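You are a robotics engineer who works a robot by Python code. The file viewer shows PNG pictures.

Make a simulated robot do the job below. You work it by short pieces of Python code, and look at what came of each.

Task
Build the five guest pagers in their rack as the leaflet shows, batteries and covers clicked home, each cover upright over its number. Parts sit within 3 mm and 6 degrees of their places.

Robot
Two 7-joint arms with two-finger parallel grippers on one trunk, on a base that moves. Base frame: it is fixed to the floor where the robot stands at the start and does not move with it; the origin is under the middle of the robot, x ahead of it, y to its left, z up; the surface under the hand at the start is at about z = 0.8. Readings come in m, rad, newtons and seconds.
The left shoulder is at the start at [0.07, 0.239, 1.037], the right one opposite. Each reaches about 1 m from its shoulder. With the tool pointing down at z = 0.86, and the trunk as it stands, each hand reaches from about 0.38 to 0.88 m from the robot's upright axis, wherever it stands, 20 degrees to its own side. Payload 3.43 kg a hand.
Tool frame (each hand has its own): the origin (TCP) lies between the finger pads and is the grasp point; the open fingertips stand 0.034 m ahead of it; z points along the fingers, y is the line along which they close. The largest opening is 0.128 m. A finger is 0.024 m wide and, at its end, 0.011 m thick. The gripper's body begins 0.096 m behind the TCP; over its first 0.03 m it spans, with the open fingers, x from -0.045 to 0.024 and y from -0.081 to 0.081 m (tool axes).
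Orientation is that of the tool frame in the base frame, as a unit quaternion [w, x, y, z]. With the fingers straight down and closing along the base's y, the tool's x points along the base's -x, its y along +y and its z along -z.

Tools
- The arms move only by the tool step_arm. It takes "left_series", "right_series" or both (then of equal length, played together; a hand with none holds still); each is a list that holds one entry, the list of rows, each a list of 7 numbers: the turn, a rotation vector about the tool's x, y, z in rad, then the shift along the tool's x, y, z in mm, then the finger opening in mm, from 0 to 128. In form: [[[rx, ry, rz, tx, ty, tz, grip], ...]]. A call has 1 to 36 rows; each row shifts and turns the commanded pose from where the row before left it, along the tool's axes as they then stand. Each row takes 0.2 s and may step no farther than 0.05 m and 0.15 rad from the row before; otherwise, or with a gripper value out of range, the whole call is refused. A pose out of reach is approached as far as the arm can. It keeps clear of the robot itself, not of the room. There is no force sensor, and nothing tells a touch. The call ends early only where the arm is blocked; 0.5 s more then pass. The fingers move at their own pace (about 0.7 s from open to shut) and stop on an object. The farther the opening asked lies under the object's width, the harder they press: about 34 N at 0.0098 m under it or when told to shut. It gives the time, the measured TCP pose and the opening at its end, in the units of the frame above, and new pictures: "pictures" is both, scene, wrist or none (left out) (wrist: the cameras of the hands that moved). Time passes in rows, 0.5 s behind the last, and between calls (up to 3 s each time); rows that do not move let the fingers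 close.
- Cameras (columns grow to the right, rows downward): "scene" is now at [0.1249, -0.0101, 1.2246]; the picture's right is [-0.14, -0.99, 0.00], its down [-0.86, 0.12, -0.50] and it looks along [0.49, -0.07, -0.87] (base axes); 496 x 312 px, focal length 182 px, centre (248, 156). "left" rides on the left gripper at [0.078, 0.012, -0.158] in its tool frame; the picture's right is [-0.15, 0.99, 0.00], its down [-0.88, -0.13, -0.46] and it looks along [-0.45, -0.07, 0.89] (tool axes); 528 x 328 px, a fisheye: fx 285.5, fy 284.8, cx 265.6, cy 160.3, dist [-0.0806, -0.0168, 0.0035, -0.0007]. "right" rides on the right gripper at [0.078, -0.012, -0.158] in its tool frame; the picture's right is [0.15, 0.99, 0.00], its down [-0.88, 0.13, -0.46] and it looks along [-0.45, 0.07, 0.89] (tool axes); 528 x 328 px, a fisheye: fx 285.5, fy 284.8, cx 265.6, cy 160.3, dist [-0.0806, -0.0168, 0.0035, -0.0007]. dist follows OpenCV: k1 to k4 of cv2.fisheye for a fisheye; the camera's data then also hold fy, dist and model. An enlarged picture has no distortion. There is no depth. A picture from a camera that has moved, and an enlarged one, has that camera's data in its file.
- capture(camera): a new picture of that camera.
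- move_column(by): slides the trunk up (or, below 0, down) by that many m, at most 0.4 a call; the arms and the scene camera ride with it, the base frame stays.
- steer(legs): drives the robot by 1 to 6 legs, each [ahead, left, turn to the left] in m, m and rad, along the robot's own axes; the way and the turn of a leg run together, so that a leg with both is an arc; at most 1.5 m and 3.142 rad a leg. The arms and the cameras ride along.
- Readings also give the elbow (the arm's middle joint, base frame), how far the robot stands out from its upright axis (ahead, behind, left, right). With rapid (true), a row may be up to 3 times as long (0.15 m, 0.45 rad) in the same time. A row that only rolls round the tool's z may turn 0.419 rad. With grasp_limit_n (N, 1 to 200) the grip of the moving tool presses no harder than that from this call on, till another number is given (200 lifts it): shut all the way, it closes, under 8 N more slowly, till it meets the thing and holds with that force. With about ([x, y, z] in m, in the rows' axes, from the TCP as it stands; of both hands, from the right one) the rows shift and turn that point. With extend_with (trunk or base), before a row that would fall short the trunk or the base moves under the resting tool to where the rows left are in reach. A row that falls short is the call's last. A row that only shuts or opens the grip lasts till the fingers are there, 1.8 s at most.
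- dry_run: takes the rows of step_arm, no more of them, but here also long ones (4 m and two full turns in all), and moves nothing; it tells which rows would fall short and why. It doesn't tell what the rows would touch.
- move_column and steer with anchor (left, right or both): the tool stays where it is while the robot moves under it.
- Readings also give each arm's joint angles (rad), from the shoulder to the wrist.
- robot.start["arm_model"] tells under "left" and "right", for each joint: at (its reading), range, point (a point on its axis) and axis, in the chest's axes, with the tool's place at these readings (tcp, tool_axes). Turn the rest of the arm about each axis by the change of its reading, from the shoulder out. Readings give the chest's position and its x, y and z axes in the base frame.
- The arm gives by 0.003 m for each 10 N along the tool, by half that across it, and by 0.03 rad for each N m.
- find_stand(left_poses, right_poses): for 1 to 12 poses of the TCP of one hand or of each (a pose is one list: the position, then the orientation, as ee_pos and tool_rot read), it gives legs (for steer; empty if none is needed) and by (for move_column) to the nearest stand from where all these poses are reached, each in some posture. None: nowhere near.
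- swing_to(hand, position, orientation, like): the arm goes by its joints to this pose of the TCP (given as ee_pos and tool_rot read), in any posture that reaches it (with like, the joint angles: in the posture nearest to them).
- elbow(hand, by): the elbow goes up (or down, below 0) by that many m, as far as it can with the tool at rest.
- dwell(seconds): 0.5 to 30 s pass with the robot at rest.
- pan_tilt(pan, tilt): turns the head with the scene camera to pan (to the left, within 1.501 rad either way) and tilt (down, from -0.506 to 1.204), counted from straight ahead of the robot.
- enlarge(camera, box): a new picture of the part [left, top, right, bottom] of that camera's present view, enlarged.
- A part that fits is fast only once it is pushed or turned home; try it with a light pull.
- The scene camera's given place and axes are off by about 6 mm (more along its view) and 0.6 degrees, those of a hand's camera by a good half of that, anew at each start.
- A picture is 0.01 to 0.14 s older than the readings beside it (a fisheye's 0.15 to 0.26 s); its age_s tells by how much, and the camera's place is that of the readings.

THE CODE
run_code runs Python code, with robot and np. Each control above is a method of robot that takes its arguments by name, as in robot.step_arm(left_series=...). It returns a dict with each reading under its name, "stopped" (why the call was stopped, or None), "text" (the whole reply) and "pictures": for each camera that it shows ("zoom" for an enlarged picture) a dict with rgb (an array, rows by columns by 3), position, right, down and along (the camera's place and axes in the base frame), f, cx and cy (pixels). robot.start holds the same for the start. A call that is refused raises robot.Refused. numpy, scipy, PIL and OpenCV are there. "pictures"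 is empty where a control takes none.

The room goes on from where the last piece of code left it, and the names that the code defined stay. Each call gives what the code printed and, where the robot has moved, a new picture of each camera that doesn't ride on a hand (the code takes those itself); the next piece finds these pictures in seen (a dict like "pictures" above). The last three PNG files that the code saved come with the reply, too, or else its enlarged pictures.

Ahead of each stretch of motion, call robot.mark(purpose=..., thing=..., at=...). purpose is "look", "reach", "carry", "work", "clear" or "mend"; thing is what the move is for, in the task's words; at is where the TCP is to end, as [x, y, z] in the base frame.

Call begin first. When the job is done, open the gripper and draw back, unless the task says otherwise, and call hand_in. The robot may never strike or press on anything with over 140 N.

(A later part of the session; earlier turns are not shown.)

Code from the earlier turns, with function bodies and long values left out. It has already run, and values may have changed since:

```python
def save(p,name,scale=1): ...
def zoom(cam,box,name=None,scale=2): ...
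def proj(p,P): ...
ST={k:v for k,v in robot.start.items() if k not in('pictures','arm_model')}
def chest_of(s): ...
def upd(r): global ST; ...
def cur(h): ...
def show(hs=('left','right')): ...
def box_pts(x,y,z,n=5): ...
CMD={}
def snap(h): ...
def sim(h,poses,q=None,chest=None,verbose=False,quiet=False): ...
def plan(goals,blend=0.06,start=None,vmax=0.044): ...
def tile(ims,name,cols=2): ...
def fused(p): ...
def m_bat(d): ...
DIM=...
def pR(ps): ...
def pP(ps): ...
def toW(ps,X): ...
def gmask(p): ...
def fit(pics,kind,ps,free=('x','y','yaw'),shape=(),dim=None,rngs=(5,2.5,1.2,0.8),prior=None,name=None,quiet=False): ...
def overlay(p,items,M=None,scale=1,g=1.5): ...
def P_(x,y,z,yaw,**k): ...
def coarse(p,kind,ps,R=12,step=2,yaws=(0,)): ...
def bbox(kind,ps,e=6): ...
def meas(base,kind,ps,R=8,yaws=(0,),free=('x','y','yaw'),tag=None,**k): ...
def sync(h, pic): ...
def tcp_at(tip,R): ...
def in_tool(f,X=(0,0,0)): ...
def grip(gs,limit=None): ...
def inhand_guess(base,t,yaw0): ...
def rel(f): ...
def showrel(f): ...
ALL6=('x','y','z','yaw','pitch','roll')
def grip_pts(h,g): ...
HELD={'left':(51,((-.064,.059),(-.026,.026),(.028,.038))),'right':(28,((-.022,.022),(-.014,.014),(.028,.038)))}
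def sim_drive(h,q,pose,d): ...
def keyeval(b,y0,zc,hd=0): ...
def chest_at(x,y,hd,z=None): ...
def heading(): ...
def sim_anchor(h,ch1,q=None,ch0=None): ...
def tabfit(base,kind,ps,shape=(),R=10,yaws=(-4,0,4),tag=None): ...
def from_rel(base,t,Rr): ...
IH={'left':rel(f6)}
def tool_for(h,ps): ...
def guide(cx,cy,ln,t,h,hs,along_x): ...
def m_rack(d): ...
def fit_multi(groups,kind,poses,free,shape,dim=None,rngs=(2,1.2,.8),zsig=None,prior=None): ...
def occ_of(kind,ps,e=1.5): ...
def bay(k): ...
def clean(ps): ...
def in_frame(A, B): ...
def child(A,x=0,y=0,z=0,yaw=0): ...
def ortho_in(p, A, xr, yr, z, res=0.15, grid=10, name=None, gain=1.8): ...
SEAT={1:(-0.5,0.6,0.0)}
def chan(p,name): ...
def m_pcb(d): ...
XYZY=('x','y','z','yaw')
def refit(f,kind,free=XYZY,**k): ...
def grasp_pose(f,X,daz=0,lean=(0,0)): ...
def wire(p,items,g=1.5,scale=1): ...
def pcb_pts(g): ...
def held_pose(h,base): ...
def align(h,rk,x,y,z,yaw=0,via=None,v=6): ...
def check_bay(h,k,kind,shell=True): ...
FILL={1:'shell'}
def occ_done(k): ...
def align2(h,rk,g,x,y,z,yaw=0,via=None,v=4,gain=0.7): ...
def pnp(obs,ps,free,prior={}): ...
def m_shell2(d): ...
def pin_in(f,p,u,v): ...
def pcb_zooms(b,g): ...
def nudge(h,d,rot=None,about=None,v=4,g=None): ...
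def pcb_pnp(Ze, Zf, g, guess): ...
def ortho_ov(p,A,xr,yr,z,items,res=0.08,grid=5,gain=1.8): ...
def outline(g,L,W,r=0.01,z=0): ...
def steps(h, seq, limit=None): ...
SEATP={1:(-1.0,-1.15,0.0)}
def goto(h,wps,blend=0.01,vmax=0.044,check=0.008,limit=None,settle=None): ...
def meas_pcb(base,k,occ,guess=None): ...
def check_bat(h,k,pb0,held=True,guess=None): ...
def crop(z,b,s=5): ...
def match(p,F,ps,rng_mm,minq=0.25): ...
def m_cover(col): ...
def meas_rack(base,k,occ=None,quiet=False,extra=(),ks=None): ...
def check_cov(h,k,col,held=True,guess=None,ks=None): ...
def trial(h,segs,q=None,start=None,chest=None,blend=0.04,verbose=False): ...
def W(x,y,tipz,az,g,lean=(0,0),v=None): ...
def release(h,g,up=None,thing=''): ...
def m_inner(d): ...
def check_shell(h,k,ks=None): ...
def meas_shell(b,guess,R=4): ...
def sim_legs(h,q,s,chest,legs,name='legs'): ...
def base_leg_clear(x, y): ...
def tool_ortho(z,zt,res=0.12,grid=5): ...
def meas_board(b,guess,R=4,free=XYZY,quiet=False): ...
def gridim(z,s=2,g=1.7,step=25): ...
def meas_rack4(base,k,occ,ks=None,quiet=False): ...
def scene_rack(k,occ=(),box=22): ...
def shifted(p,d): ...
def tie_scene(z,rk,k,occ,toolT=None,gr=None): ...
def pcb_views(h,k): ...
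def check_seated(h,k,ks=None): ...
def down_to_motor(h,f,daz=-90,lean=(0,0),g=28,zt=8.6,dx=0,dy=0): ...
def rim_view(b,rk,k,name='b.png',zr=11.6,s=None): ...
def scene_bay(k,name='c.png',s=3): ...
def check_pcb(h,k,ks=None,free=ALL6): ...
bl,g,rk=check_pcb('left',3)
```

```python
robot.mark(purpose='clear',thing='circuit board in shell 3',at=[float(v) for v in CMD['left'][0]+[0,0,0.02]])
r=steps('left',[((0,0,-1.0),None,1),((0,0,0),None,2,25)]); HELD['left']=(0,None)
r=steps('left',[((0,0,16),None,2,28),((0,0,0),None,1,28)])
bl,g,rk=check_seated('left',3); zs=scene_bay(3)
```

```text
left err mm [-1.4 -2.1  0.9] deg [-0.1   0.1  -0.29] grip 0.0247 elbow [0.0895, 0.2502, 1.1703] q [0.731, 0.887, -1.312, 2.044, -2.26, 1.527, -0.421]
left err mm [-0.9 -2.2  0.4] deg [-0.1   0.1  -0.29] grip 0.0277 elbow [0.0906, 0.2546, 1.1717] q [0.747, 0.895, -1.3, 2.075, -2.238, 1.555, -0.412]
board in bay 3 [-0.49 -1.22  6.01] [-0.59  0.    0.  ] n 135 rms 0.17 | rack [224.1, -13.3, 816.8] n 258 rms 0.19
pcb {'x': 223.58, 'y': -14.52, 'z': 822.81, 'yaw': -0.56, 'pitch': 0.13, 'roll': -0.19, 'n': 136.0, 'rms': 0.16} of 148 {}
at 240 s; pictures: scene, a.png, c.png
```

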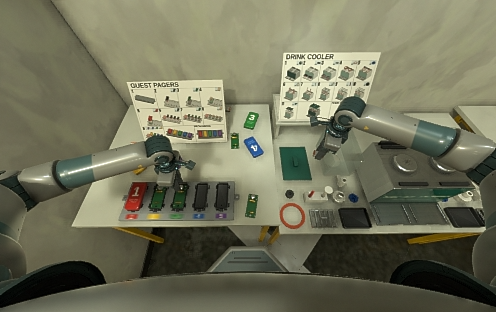

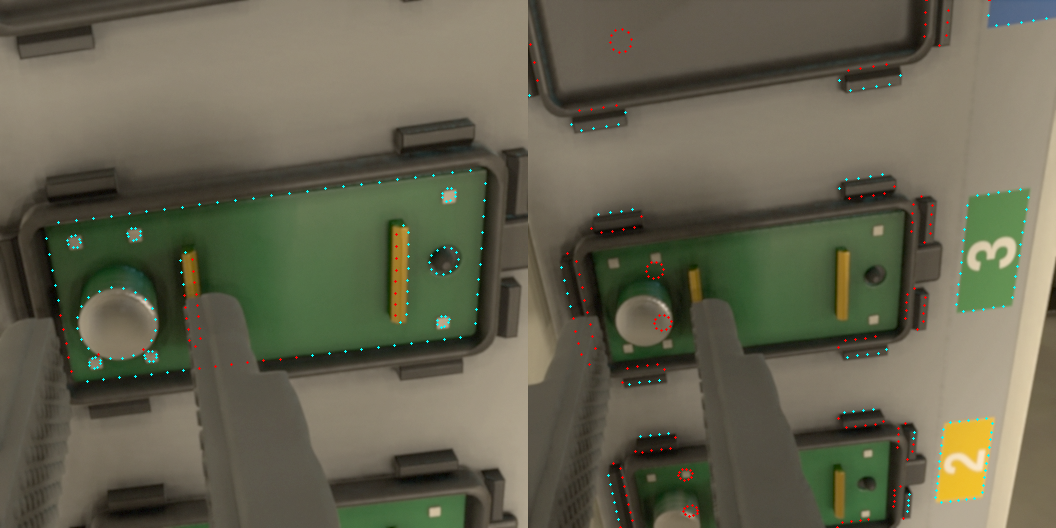

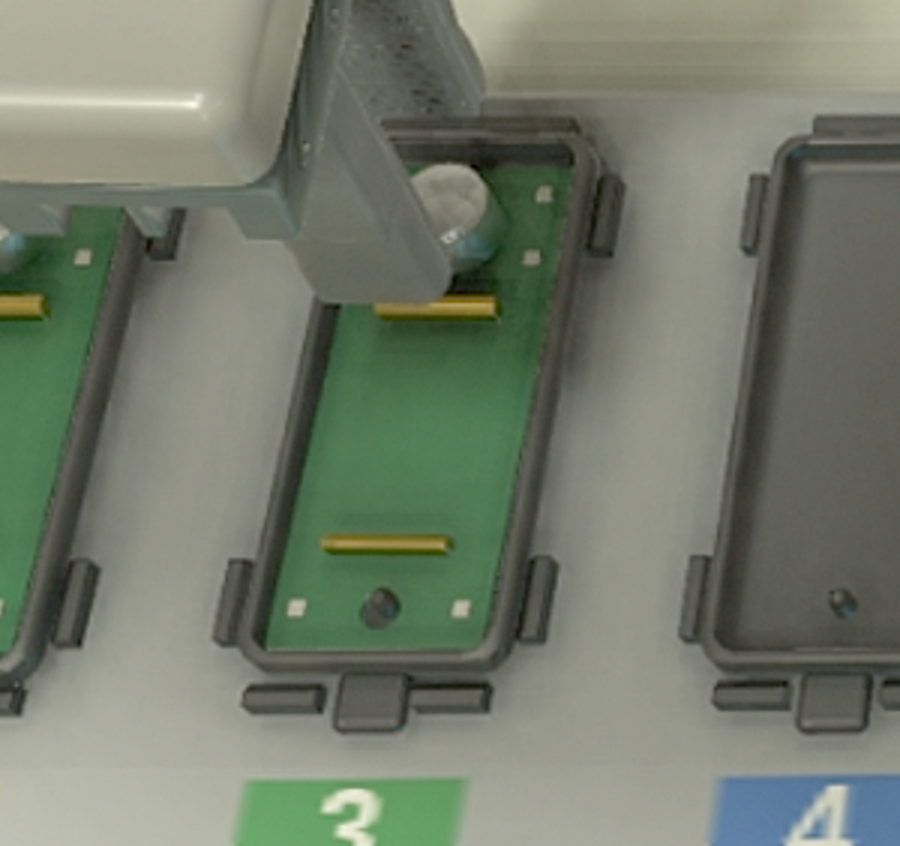

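```python
FILL[3]='pcb'; SEATP[3]=(-0.5,-1.2,-0.6)
print('before',in_tool(g,(36,0,0)).round(2))
b2=snap('left'); g2=meas_board(b2,clean(g),R=3); print('now',in_tool(g2,(36,0,0)).round(2)); print(b2['position']-bl['position'])
r=robot.capture(camera='left'); print(r['text'][:600])
```

```text
before [ 5.12 -1.94 60.06]
pcb {'x': 223.62, 'y': -14.48, 'z': 822.62, 'yaw': -0.56, 'pitch': 0.0, 'roll': 0.0, 'n': 134.0, 'rms': 0.17} of 148 {}
now [ 5.09 -2.   60.28]
[0. 0. 0.]
taken
at 240 s; pictures: 793_zoom.png
```

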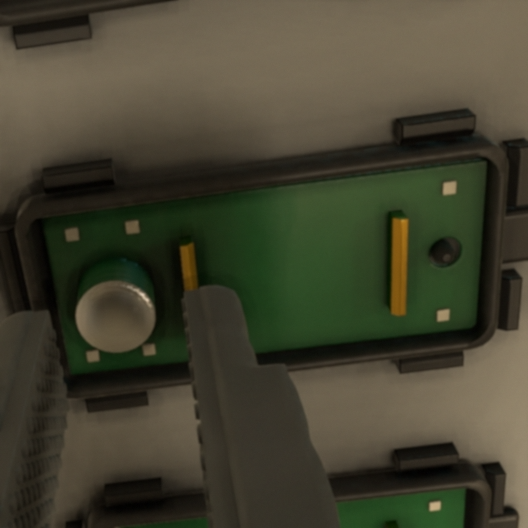

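```python
LB=np.array([0.507,0.223,0.802]); LU=np.array([0.0145,-0.420,0.]); LV=np.array([0.151,0.005,0.258])
P0,R0_,_=CMD['left']
robot.mark(purpose='reach',thing='circuit board for bay 4',at=[0.567,-0.235,0.842])
ln=(0,-5)
w=[(P0+[0.02,-0.02,0.010],R0_,30),W(500,-240,850,-86,28,ln),W(566,-233,830,-86,28,ln,v=22)]
PL=plan({'left':w},0.02); sim('left',PL['left']+[W(567,-232.5,808,-86,28,ln)[:3]])
```

```text
left 14 rows; min {'back': 196, 'left': 117, 'leafA': 51, 'leafG': -3, 'table': 155} err 0.0013 limit 0.16 end q [ 1.15 -0.17 -1.56  0.19 -1.83  1.22 -1.07] sw 84 elbow [ 0.267 -0.166  1.211]
at 240 s; pictures: none, as the robot has not moved
```

```python
ch=chest_of(ST)
for zc_ in (1.35,1.33):
    print('trunk',zc_); ch1=(np.r_[ch[0][:2],zc_],ch[1]); q0=sim_anchor('left',ch1); sim_anchor('right',ch1); ln=(0,-6)
    q,s=trial('left',[('p4',[W(280,-35,858,-90,30),W(500,-240,850,-86,28,ln),W(567,-232.5,830,-86,28,ln),W(567,-232.5,808,-86,28,ln)]),
      ('bay4',[W(560,-236,855,-86,17,ln),W(259,-104,850,-90,17,ln),W(259,-104,829,-90,17,ln)]),
      ('p5',[W(259,-104,850,-90,28,ln),W(222,-324,845,-100,28),W(222,-324,808,-100,28)]),
      ('bay5',[W(222,-324,855,-100,17),W(259,-194,850,-90,17),W(259,-194,829,-90,17)]),
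      ('bt2',[W(259,-194,860,-90,30),W(400,120,870,-10,40),W(496,283,840,6,40),W(496,283,805,6,40)]),
      ('bay2',[W(490,283,860,6,28),W(217,76,850,0,28),W(217,76,826,0,28)])],q0,None,ch1)
```

```text
trunk 1.35
left anchor {'back': 510, 'left': 104, 'leafA': 318, 'leafG': 231, 'table': 199} err 0.0000 [ 0.79  0.91 -1.28  2.13 -2.19  1.61 -0.39] sw 81
right anchor {'back': 407, 'left': 946, 'leafA': 477, 'leafG': 408, 'table': 263} err 0.0000 [ 1.01  0.92 -1.28  1.94 -2.01  1.49 -0.25] sw 82
p4: left 12 rows; min {'back': 196, 'left': 106, 'leafA': 53, 'leafG': 0, 'table': 155} err 0.0000 limit 0.33 end q [ 1.19 -0.07 -1.56  0.43 -1.87  1.3  -0.93] sw 83 elbow [ 0.279 -0.126  1.192]
bay4: left 12 rows; min {'back': 199, 'left': 172, 'leafA': 61, 'leafG': 0, 'table': 169} err 0.0000 limit 0.37 end q [ 1.08  0.7  -1.71  2.06 -2.14  1.47 -0.12] sw 90 elbow [0.193 0.188 1.183]
p5: left 9 rows; min {'back': 491, 'left': 172, 'leafA': 303, 'leafG': 230, 'table': 156} err 0.0000 limit 0.42 end q [ 1.02  0.25 -1.72  1.89 -2.17  1.49 -0.03] sw 77 elbow [0.243 0.01  1.124]
bay5: left 7 rows; min {'back': 489, 'left': 225, 'leafA': 303, 'leafG': 235, 'table': 171} err 0.0000 limit 0.46 end q [ 1.05  0.56 -1.66  2.02 -2.13  1.45 -0.05] sw 83 elbow [0.216 0.136 1.158]
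bt2: left 18 rows; min {'back': 229, 'left': 82, 'leafA': 91, 'leafG': 21, 'table': 153} err 0.0000 limit 0.45 end q [ 1.07  0.72 -1.32  0.57 -1.7   1.22 -0.06] sw 89 elbow [0.192 0.198 1.195]
bay2: left 12 rows; min {'back': 231, 'left': 32, 'leafA': 99, 'leafG': 24, 'table': 168} err 0.0000 limit 0.38 end q [ 0.83  1.19 -1.47  2.12 -2.13  1.23  1.01] sw 101 elbow [0.029 0.325 1.226]
trunk 1.33
left anchor {'back': 510, 'left': 101, 'leafA': 318, 'leafG': 231, 'table': 199} err 0.0000 [ 0.81  0.92 -1.26  2.16 -2.15  1.64 -0.38] sw 81
right anchor {'back': 407, 'left': 946, 'leafA': 477, 'leafG': 408, 'table': 263} err 0.0000 [ 1.04  0.93 -1.26  1.96 -1.98  1.52 -0.24] sw 81
p4: left 12 rows; min {'back': 196, 'left': 104, 'leafA': 53, 'leafG': 0, 'table': 155} err 0.0000 limit 0.36 end q [ 1.15 -0.03 -1.32  0.55 -2.1   1.41 -0.9 ] sw 69 elbow [ 0.279 -0.107  1.165]
bay4: left 12 rows; min {'back': 199, 'left': 168, 'leafA': 61, 'leafG': 0, 'table': 169} err 0.0001 limit 0.36 end q [ 0.96  0.71 -1.5   2.09 -2.15  1.62 -0.18] sw 81 elbow [0.172 0.193 1.134]
p5: left 9 rows; min {'back': 500, 'left': 168, 'leafA': 294, 'leafG': 230, 'table': 156} err 0.0001 limit 0.36 end q [ 0.97  0.25 -1.62  1.92 -2.18  1.59 -0.06] sw 71 elbow [0.234 0.014 1.091]
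bay5: left 7 rows; min {'back': 498, 'left': 222, 'leafA': 294, 'leafG': 235, 'table': 171} err 0.0000 limit 0.36 end q [ 0.99  0.56 -1.54  2.05 -2.13  1.55 -0.08] sw 78 elbow [0.205 0.139 1.124]
bt2: left 18 rows; min {'back': 229, 'left': 81, 'leafA': 91, 'leafG': 21, 'table': 153} err 0.0000 limit 0.42 end q [ 1.05  0.76 -1.19  0.66 -1.81  1.29 -0.02] sw 83 elbow [0.182 0.21  1.176]
bay2: left 12 rows; min {'back': 231, 'left': 30, 'leafA': 99, 'leafG': 24, 'table': 168} err 0.0000 limit 0.34 end q [ 0.69  1.2  -1.25  2.15 -2.11  1.32  0.98] sw 95 elbow [0.013 0.327 1.195]
at 240 s; pictures: none, as the robot has not moved
```

```python
sc=robot.capture(camera='scene')['pictures']['scene']; P,R=cur('left'); u=proj(sc,np.array([P+R.apply([0,0,-0.09])]))[0]
zs=zoom('scene',[int(u[0])-40,int(u[1])-25,int(u[0])+40,int(u[1])+25]); zq=shifted(zs,np.array([0.003,-0.0056,0]))
def rectpts(xr,yr,z): 
    t=np.linspace(0,1,30)[:,None]; c=np.array([[xr[0],yr[0],z],[xr[1],yr[0],z],[xr[1],yr[1],z],[xr[0],yr[1],z],[xr[0],yr[0],z]]); return R.apply(np.vstack([c[i]+t*(c[i+1]-c[i]) for i in range(4)]))+P
wire(zq,[(rectpts((-.024,.024),(-.066,.066),-.096),(255,255,0)),(rectpts((-.045,-.024),(-.02,.02),-.096),(255,0,0))],1.7,3).save('a.png')
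```

```text
at 240 s; pictures: a.png
```

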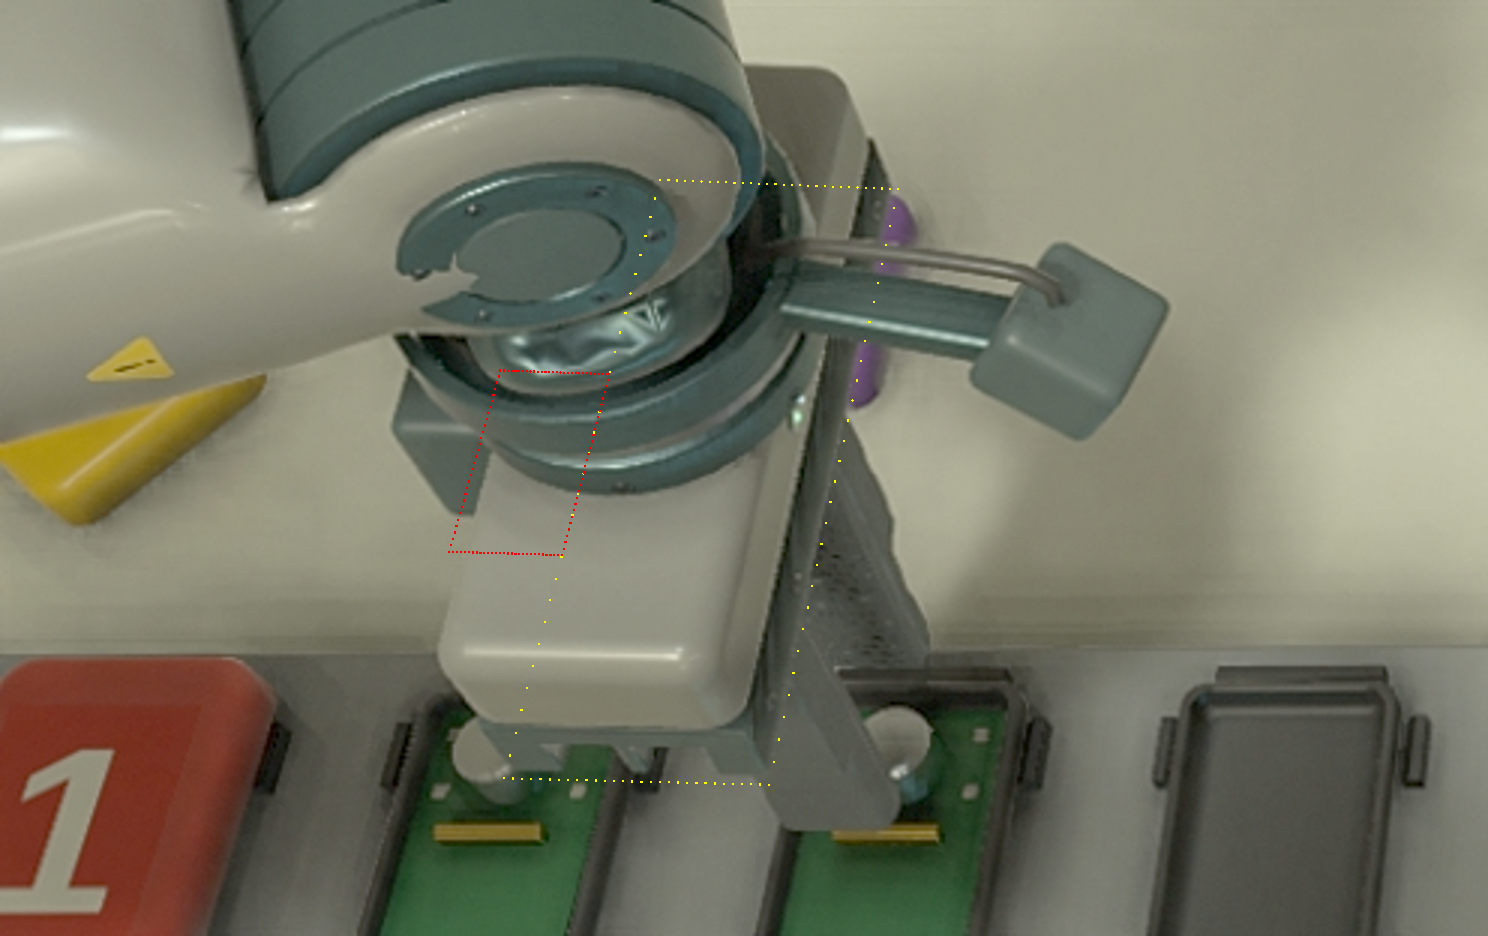

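```python
def grip_pts(h,g):
    s=1 if h=='left' else -1; g=max(g,HELD[h][0]); w=max(0.066,g/2000+0.018)
    G=[box_pts((-.025,.025),(-w,w),(-.152,-.096)),box_pts((-.046,-.025),(-.018,.018),(-.14,-.096),3),box_pts((.06,.103),(s*.013-.019,s*.013+.019),(-.195,-.152),3),
      box_pts((-.012,.012),(g/2000,g/2000+.015),(-.096,.034),3),box_pts((-.012,.012),(-g/2000-.015,-g/2000),(-.096,.034),3)]
    if HELD[h][1] is not None: G.append(box_pts(*HELD[h][1],3))
    return np.vstack(G)
r=upd(robot.move_column(by=-0.045,anchor='both')); show()
for h in ('left','right'): CMD[h]=cur(h)+(CMD[h][2],)
P0,R0_,_=CMD['left']; ln=(0,-3)
r=goto('left',[(P0+[0.02,-0.02,0.010],R0_,30),W(500,-240,850,-86,28,ln),W(565,-234,830,-86,28,ln,v=22)],blend=0.02,settle=2)
bl=snap('left'); f=meas_board(bl,P_(531.2,-235.1,799.5,4.1)); print('motor in tool',in_tool(f,(36,0,0))); f['img'].save('a.png'); save(bl,'b.png',2)
```

```text
left [ 0.2579 -0.0163  0.8833] cam az -89.5 z [ 0.001   0.0975 -0.9952] grip 0.0277 elbow [0.1006, 0.2584, 1.1481] q [0.805, 0.92, -1.274, 2.152, -2.166, 1.625, -0.384]
right [ 0.3645 -0.6039  0.9465] cam az 70.0 z [ 0.0887 -0.0013 -0.9961] grip 0.0272 elbow [0.128, -0.8617, 1.2033] q [1.025, 0.929, -1.267, 1.958, -1.995, 1.506, -0.243]
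t 241.3 base [-0.1887, -0.303, -0.011] chest [-0.1805, -0.299, 1.339] out [0.613, 0.299, 0.638, 0.644]
left err mm [-0.1  1.6  0.7] deg [ 0.   -0.15  0.45] grip 0.0284 elbow [0.281, -0.069, 1.1673] q [1.14, 0.061, -1.274, 0.738, -2.098, 1.45, -0.834]
pcb {'x': 530.07, 'y': -235.76, 'z': 800.18, 'yaw': 4.25, 'n': 139.0, 'rms': 0.13} of 156 {}
motor in tool [ 2.3567 -0.7226 64.9871]
at 245 s; pictures: scene, a.png, b.png
```

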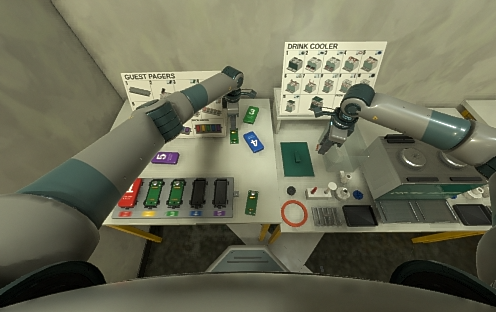

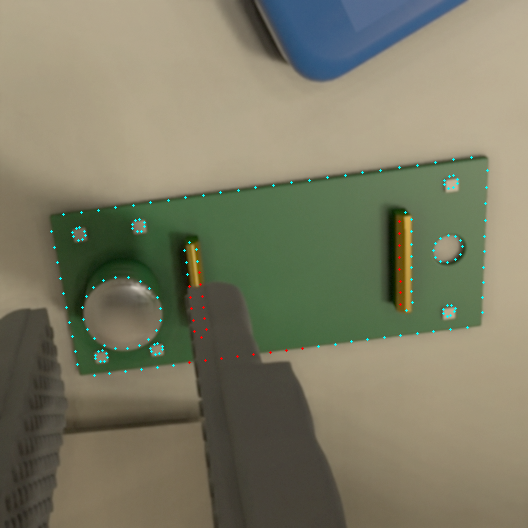

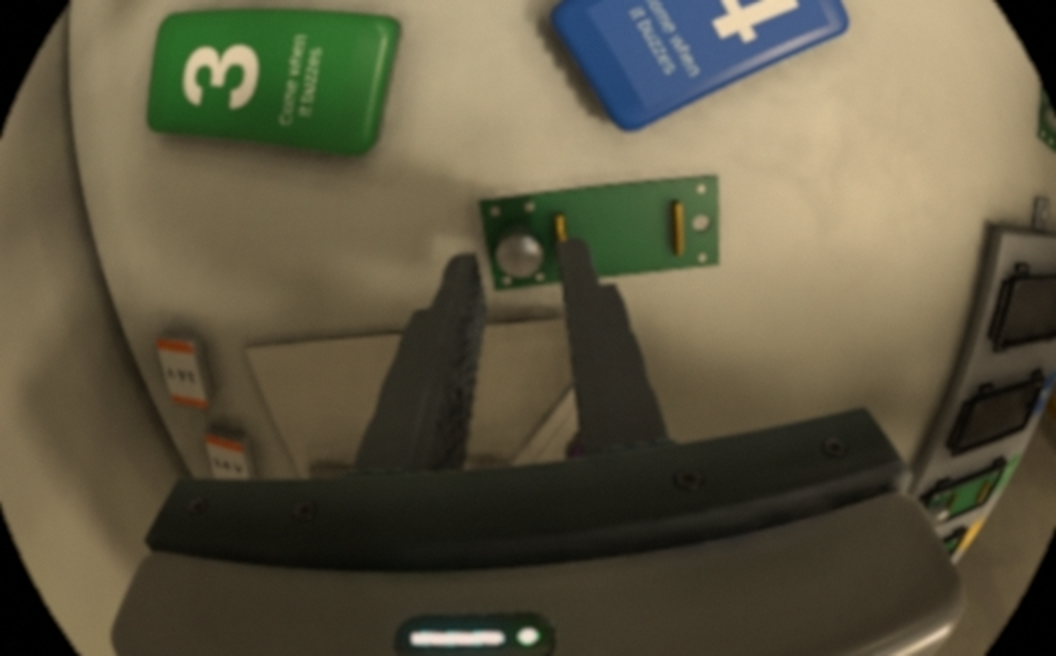

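```python
fb1=meas(bl,'bat',P_(760,-184,799.5,80),R=8,yaws=(-6,0,6)); fb2=meas(bl,'bat',P_(757,-116,799.5,74),R=8,yaws=(-6,0,6)); cG=meas(bl,'green',P_(667,-326,799.5,-17.8),R=8); 
tile([fb1['img'],fb2['img'],cG['img']],'b.png',3)
f2,tip=down_to_motor('left',f,lean=ln,zt=8.5)
```

```text
bat {'x': 760.16, 'y': -179.15, 'z': 799.5, 'yaw': 80.09, 'n': 59.0, 'rms': 0.06} of 60 {}
bat {'x': 756.1, 'y': -110.56, 'z': 799.5, 'yaw': 74.56, 'n': 30.0, 'rms': 0.03} of 30 {}
green {'x': 666.7, 'y': -323.48, 'z': 799.5, 'yaw': -17.17, 'n': 51.0, 'rms': 0.32} of 94 {}
left err mm [-1.1 -0.8 -0.7] deg [-0.01  0.2  -0.43] grip 0.0284 elbow [0.2758, -0.0861, 1.1615] q [1.127, 0.019, -1.283, 0.63, -2.096, 1.398, -0.894]
pcb {'x': 530.41, 'y': -236.59, 'z': 800.01, 'yaw': 4.11, 'n': 120.0, 'rms': 0.17} of 137 {}
tips in board frame [35.56  0.69  8.4 ]
at 246 s; pictures: scene, b.png, a.png
```

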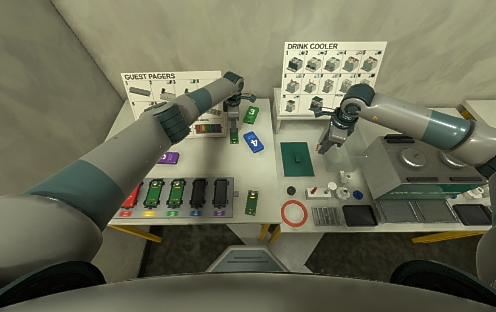

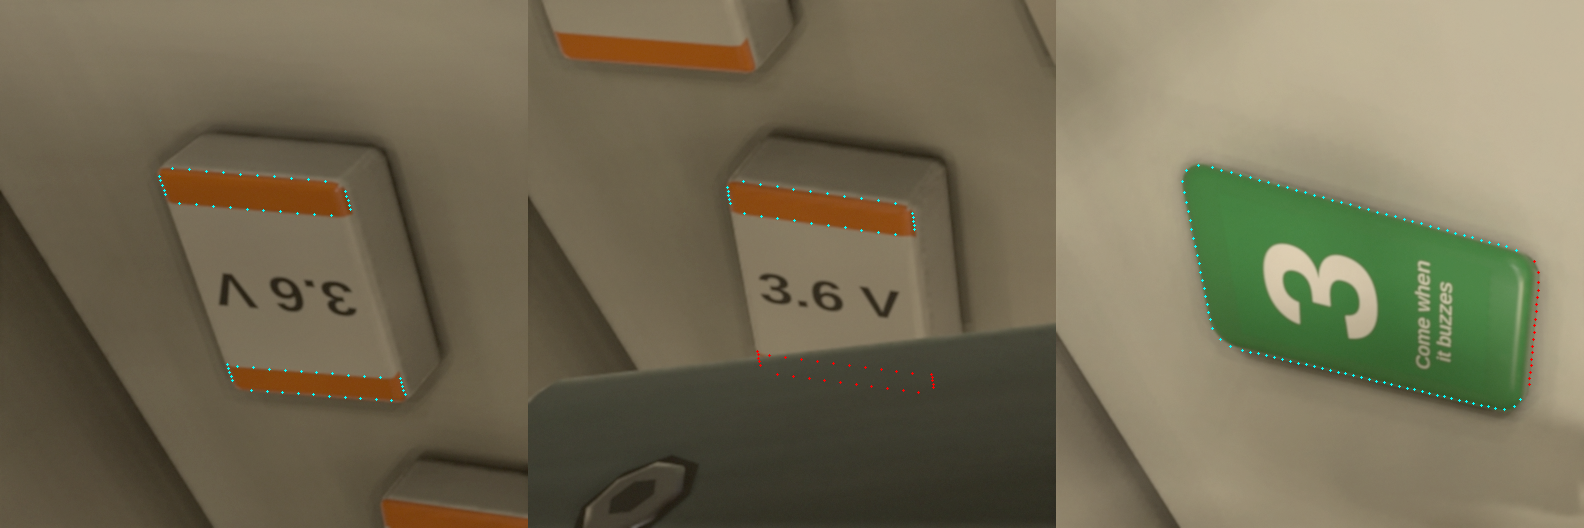

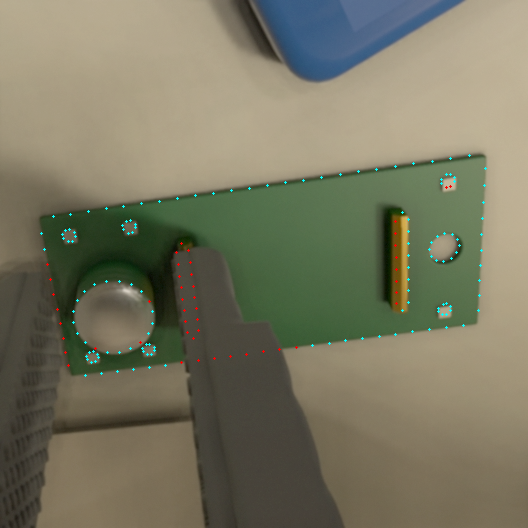

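```python
def take_board(h,f2,k,mid=None,zh=19):
    r=grip({h:0},limit=30); assert 0.0155<ST[h+'_grip_width']<0.0185
    b=snap(h); hP=meas_board(b,clean(f2),R=2); showrel(hP)
    IH[h]=rel(hP); HELD[h]=(17,((-.023,.023),(-.014,.087),(.028,.043)))
    sync(h,hP['pic']); P0,R0_,_=CMD[h]; s=SEAT[k]
    Pa,Ra=tool_for(h,child(bay(k),s[0]-0.5,s[1],zh,s[2])); Pe=tool_for(h,child(bay(k),0,0,6,0))[0]
    robot.mark(purpose='carry',thing='circuit board to bay %d'%k,at=[float(v) for v in Pe])
    d=(P0-Pa)*[1,1,0]; d/=np.linalg.norm(d)
    r=goto(h,[(P0+[-0.004,0,0.046],R0_,0,16)]+[(np.array(m),R0_,0) for m in (mid or [])]+[(Pa+0.02*d+[0,0,0.014],Ra,0,40),(Pa,Ra,0,10)],blend=0.02,check=0.003)
    return check_pcb(h,k)
bl,g,rk=take_board('left',f2,4,mid=[(0.47,-0.215,0.892)]); rim_view(bl,rk,4)
```

```text
left grip 0.0165
pcb {'x': 530.23, 'y': -238.19, 'z': 799.62, 'yaw': 5.99, 'n': 101.0, 'rms': 0.13} of 117 {}
  in tool [ 2.68 35.72 42.74] ypr [92.11  0.15 -3.  ]
left err mm [-0.5 -0.3 -2.5] deg [-0.08  0.09  0.05] grip 0.0165 elbow [0.142, 0.203, 1.1135] q [0.822, 0.737, -1.311, 2.129, -2.187, 1.67, -0.293]
board in bay 4 [-0.03  0.6  17.56] [ 0.31  0.33 -0.56] n 101 rms 0.19 | rack [223.8, -104.8, 814.4, -0.1] n 247 rms 0.20
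  in tool [ 2.72 35.72 42.57] ypr [92.    0.42 -3.52]
at 252 s; pictures: scene, a.png, b.png
```

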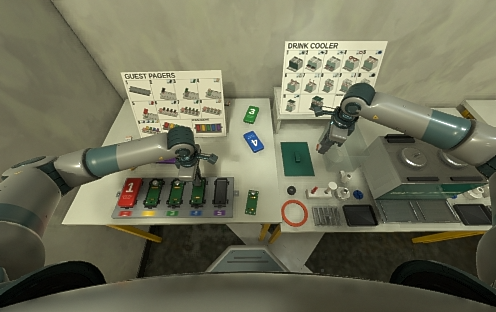

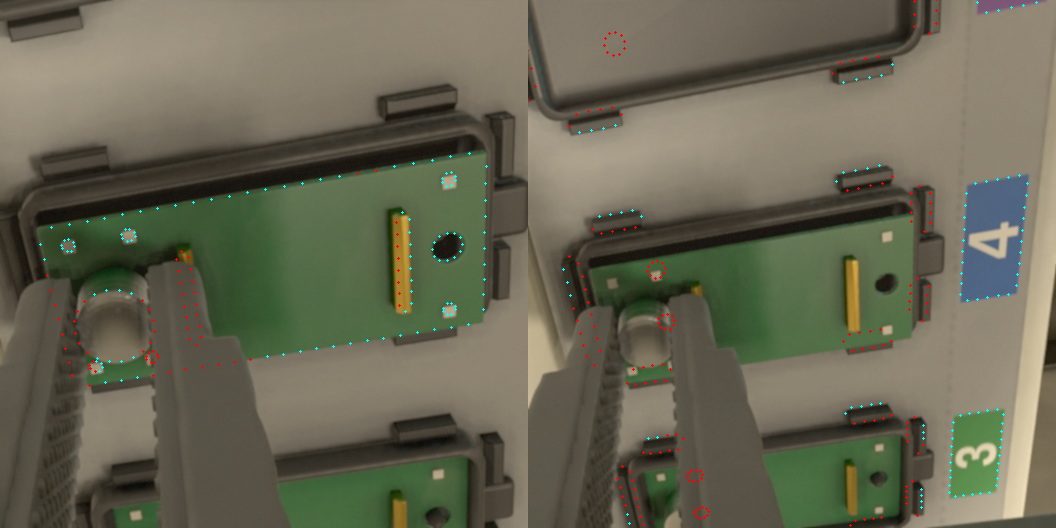

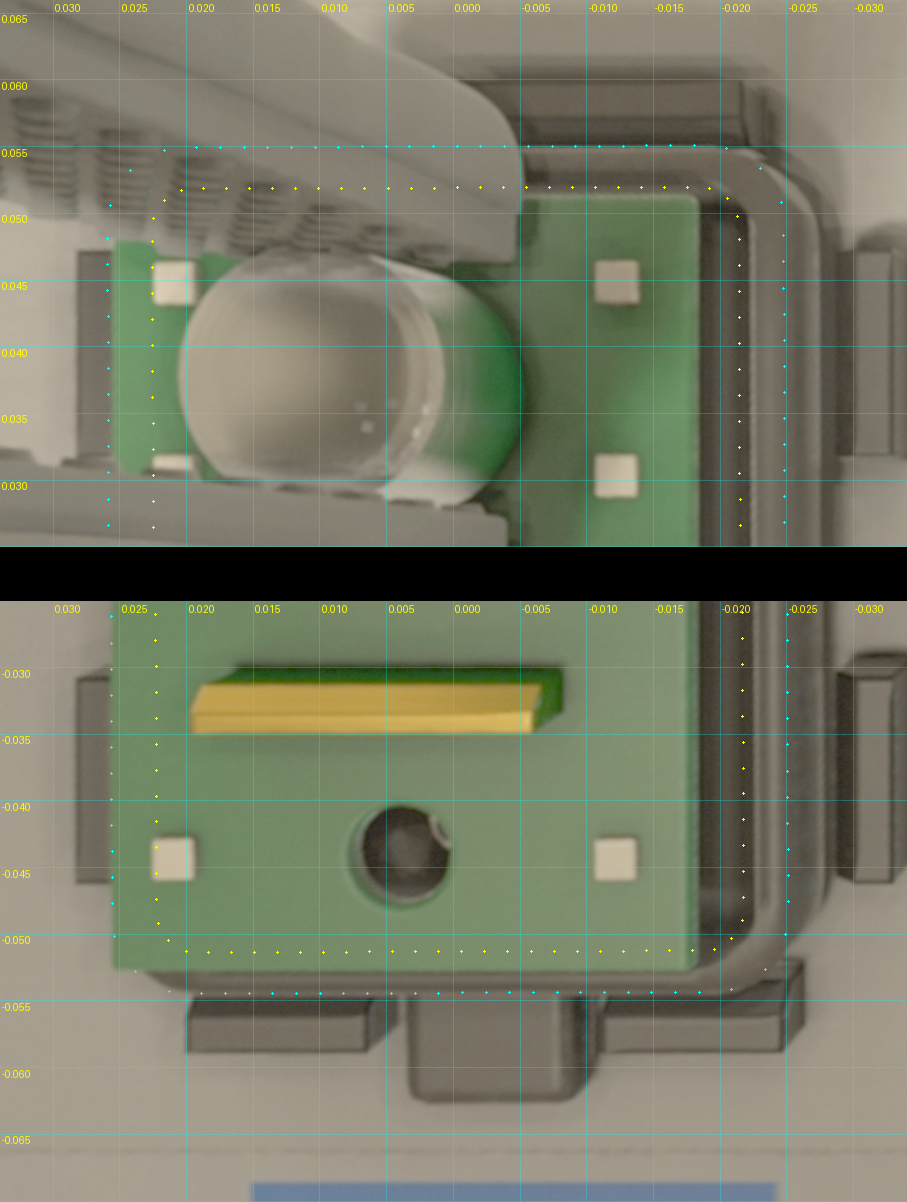

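```python
SEAT[4]=(0.15,-0.1,0.25); IH['left']=rel(g)
r=steps('left',[((0,-0.45,-3.4),None,2),((0,0,0),None,3)])
bl,g,rk=check_pcb('left',4); rim_view(bl,rk,4)
```

```text
left err mm [ 0.1 -1.5 -2.5] deg [-0.09  0.09  0.13] grip 0.0165 elbow [0.1415, 0.2011, 1.1089] q [0.819, 0.731, -1.314, 2.119, -2.194, 1.665, -0.297]
board in bay 4 [ 0.68 -1.42 14.11] [0.12 0.31 0.05] n 95 rms 0.14 | rack [223.4, -103.4, 813.8, -0.1] n 233 rms 0.18
  in tool [ 2.4  35.72 42.5 ] ypr [91.8   0.42 -2.88]
at 253 s; pictures: scene, a.png, b.png
```

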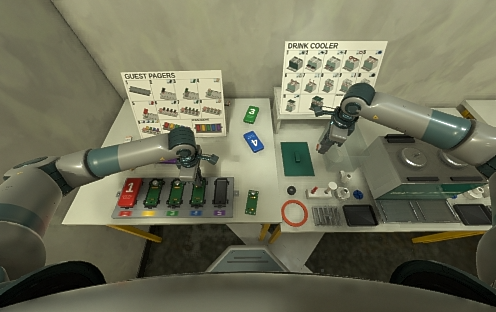

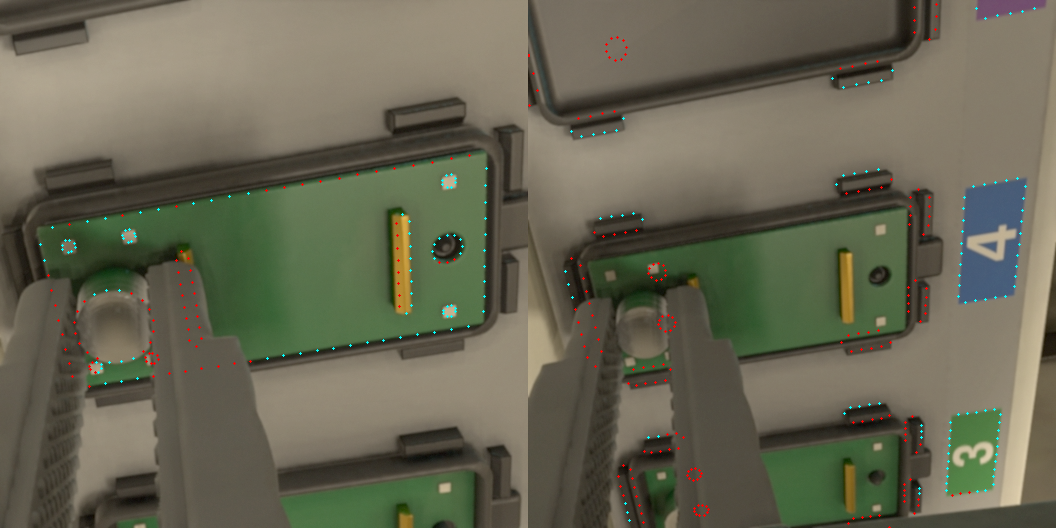

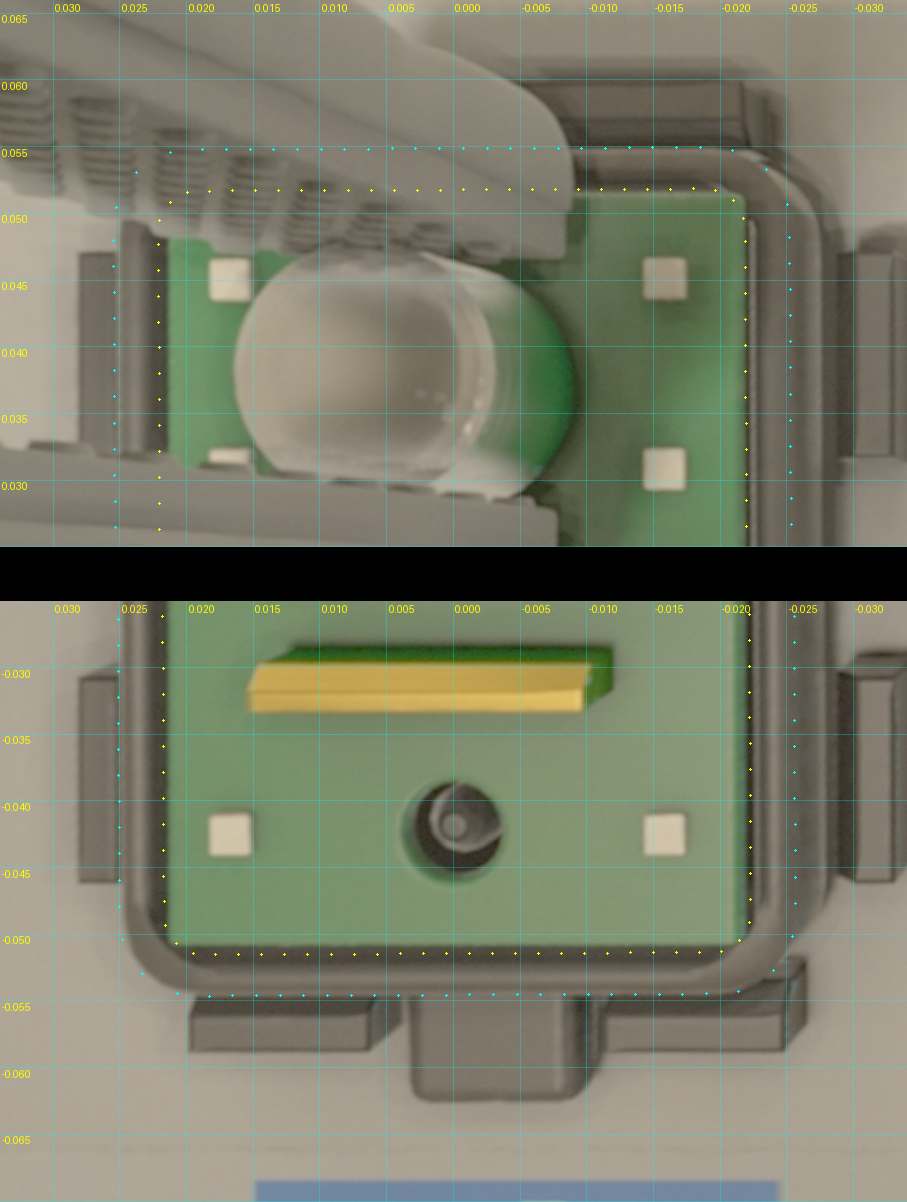

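```python
IH['left']=rel(g)
r=steps('left',[((-0.6,1.4,-0.6),None,2),((0,0,0),None,2)])
bl,g,rk=check_pcb('left',4); rim_view(bl,rk,4)
```

```text
left err mm [ 0.3 -0.9 -1.8] deg [-0.08  0.09  0.05] grip 0.0165 elbow [0.1403, 0.2026, 1.1142] q [0.817, 0.737, -1.314, 2.124, -2.194, 1.663, -0.297]
board in bay 4 [-0.31 -0.15 13.95] [ 0.17  0.34 -0.27] n 98 rms 0.16 | rack [223.5, -103.6, 814.6, -0.0] n 239 rms 0.17
  in tool [ 2.5  35.72 42.38] ypr [91.89  0.44 -3.16]
at 254 s; pictures: scene, a.png, b.png
```

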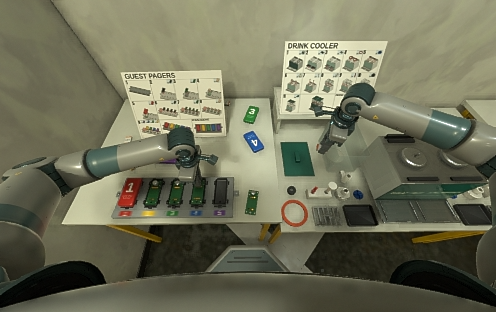

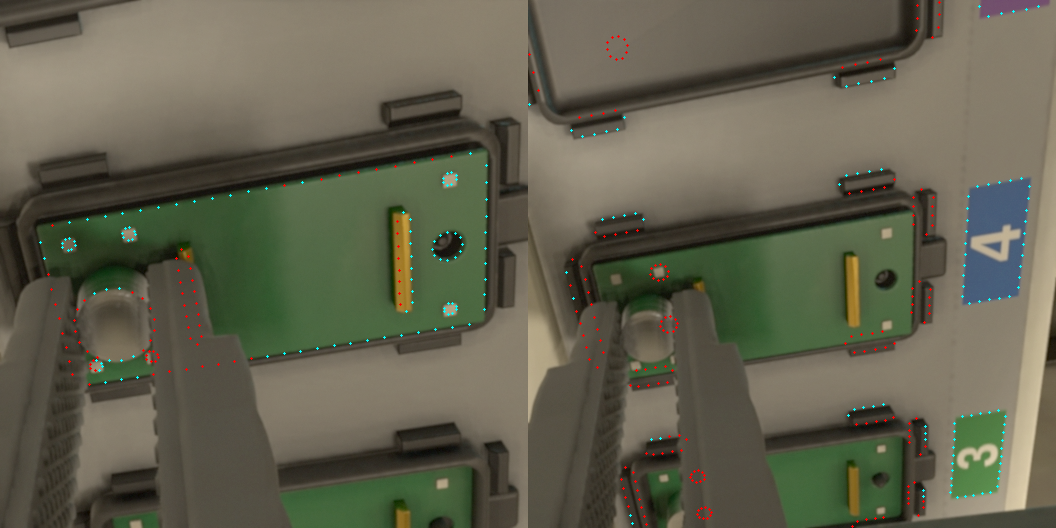

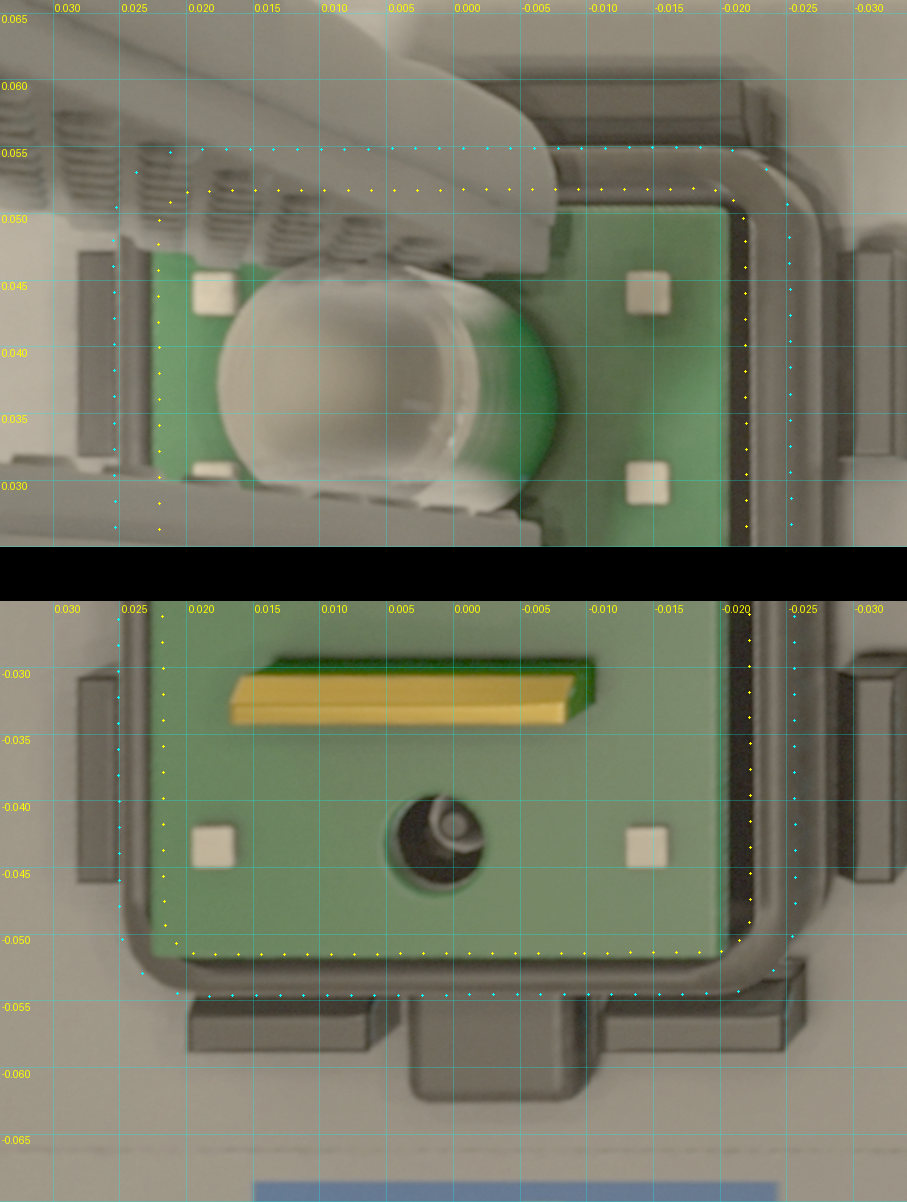

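```python
IH['left']=rel(g)
r=steps('left',[((0.25,0.1,-7.0),None,4),((0,0,0),None,2)])
bl,g,rk=check_pcb('left',4); rim_view(bl,rk,4)
```

```text
left err mm [ 0.4  0.  -3.2] deg [-0.09  0.09  0.13] grip 0.0165 elbow [0.1408, 0.2023, 1.1091] q [0.81, 0.733, -1.319, 2.107, -2.204, 1.651, -0.305]
board in bay 4 [0.89 0.51 6.64] [0.31 0.45 0.48] n 107 rms 0.16 | rack [223.1, -103.3, 813.8, -0.1] n 228 rms 0.20
  in tool [ 2.56 35.7  42.42] ypr [92.    0.54 -2.4 ]
at 255 s; pictures: scene, a.png, b.png
```

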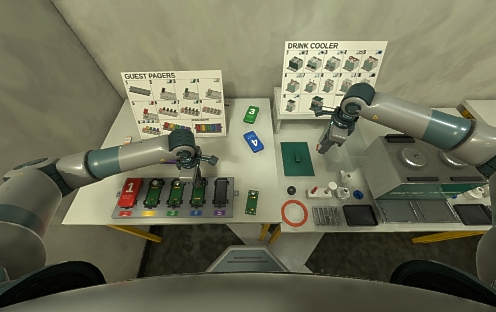

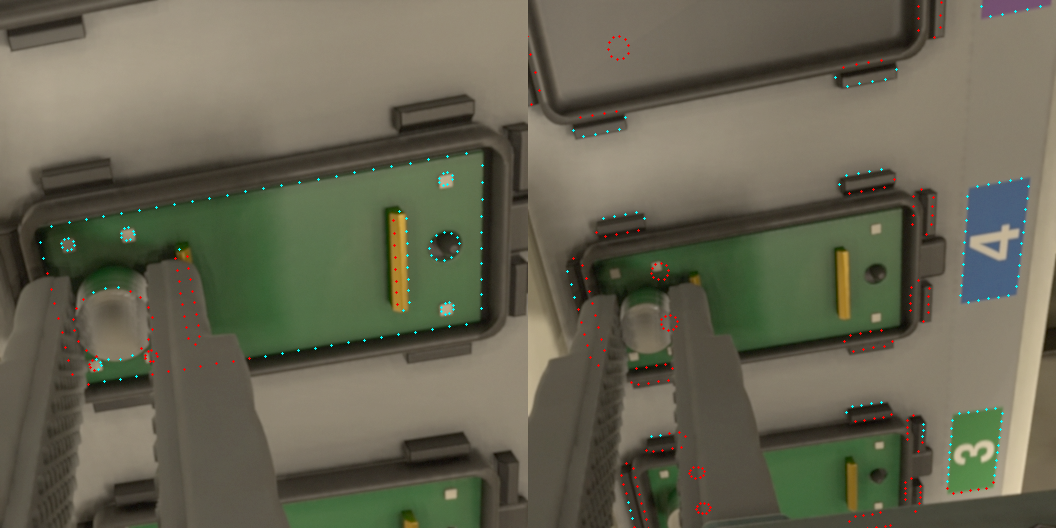

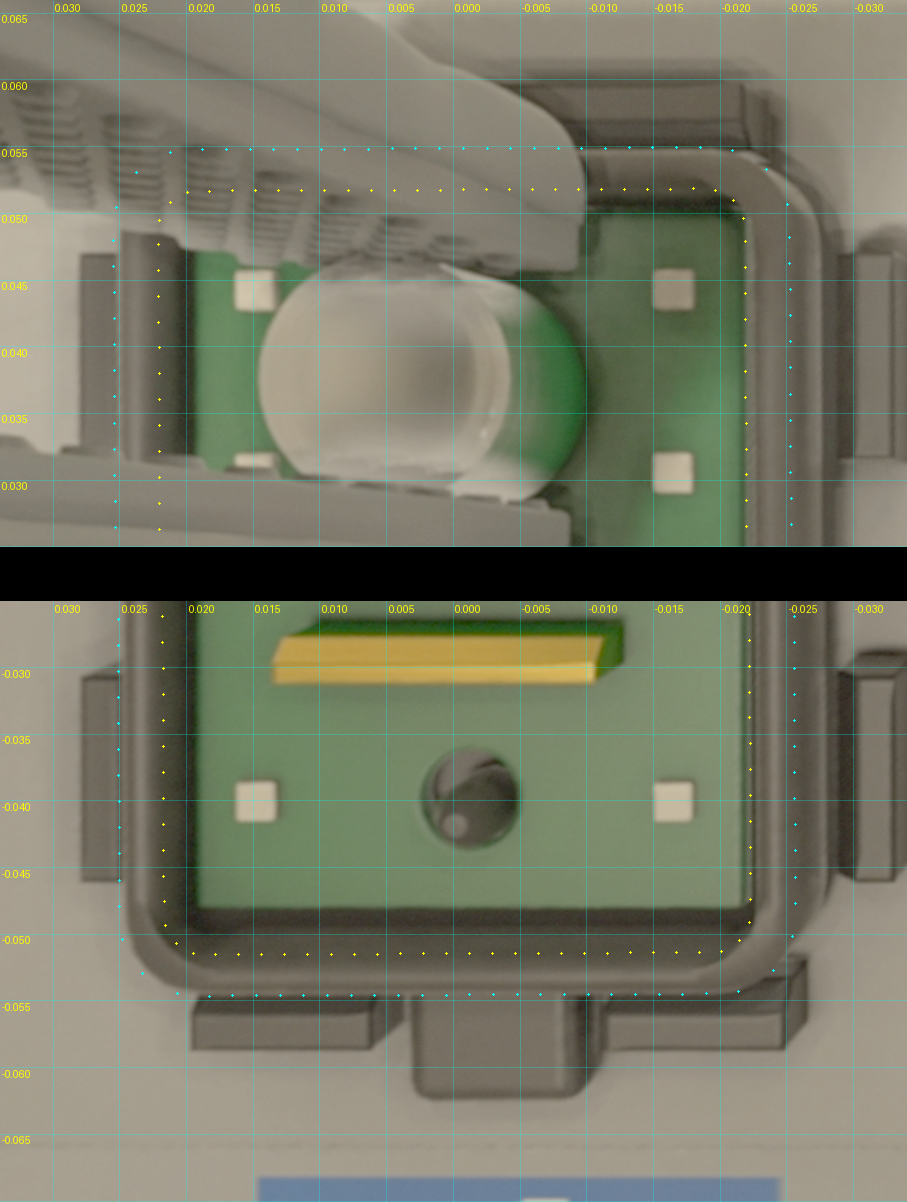

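```python
FILL[4]='pcb'; SEATP[4]=(0.7,0.4,0.3)
release('left',26,thing='circuit board in shell 4')
P0,R0_,_=CMD['left']
robot.mark(purpose='reach',thing='circuit board for bay 5',at=[0.222,-0.324,0.842])
r=goto('left',[(P0+[0,0,0.018],R0_,28,12),W(228,-295,846,-99,28),W(222,-323,829,-100,28,v=20)],blend=0.012,settle=2)
bl=snap('left'); f=meas_board(bl,P_(186.5,-317.4,799.5,-10)); print('motor in tool',in_tool(f,(36,0,0))); save(bl,'b.png',2)
f2,tip=down_to_motor('left',f,zt=8.5)
```

```text
left grip 0.0258
left err mm [-0.6 -0.3 -0.8] deg [-0.09 -0.07  0.34] grip 0.0278 elbow [0.2089, 0.0145, 1.0642] q [0.857, 0.253, -1.459, 1.967, -2.25, 1.742, -0.122]
pcb {'x': 186.33, 'y': -321.8, 'z': 798.91, 'yaw': -9.58, 'n': 142.0, 'rms': 0.12} of 155 {}
motor in tool [ 4.3965 -0.7148 63.7272]
left err mm [0.9 0.3 0.2] deg [-0.09 -0.07 -0.08] grip 0.0278 elbow [0.2051, 0.0116, 1.0558] q [0.838, 0.246, -1.48, 1.923, -2.279, 1.702, -0.143]
pcb {'x': 186.98, 'y': -319.15, 'z': 800.16, 'yaw': -9.48, 'n': 124.0, 'rms': 0.14} of 143 {}
tips in board frame [36.75 -2.11  7.95]
at 260 s; pictures: scene, b.png, a.png
```

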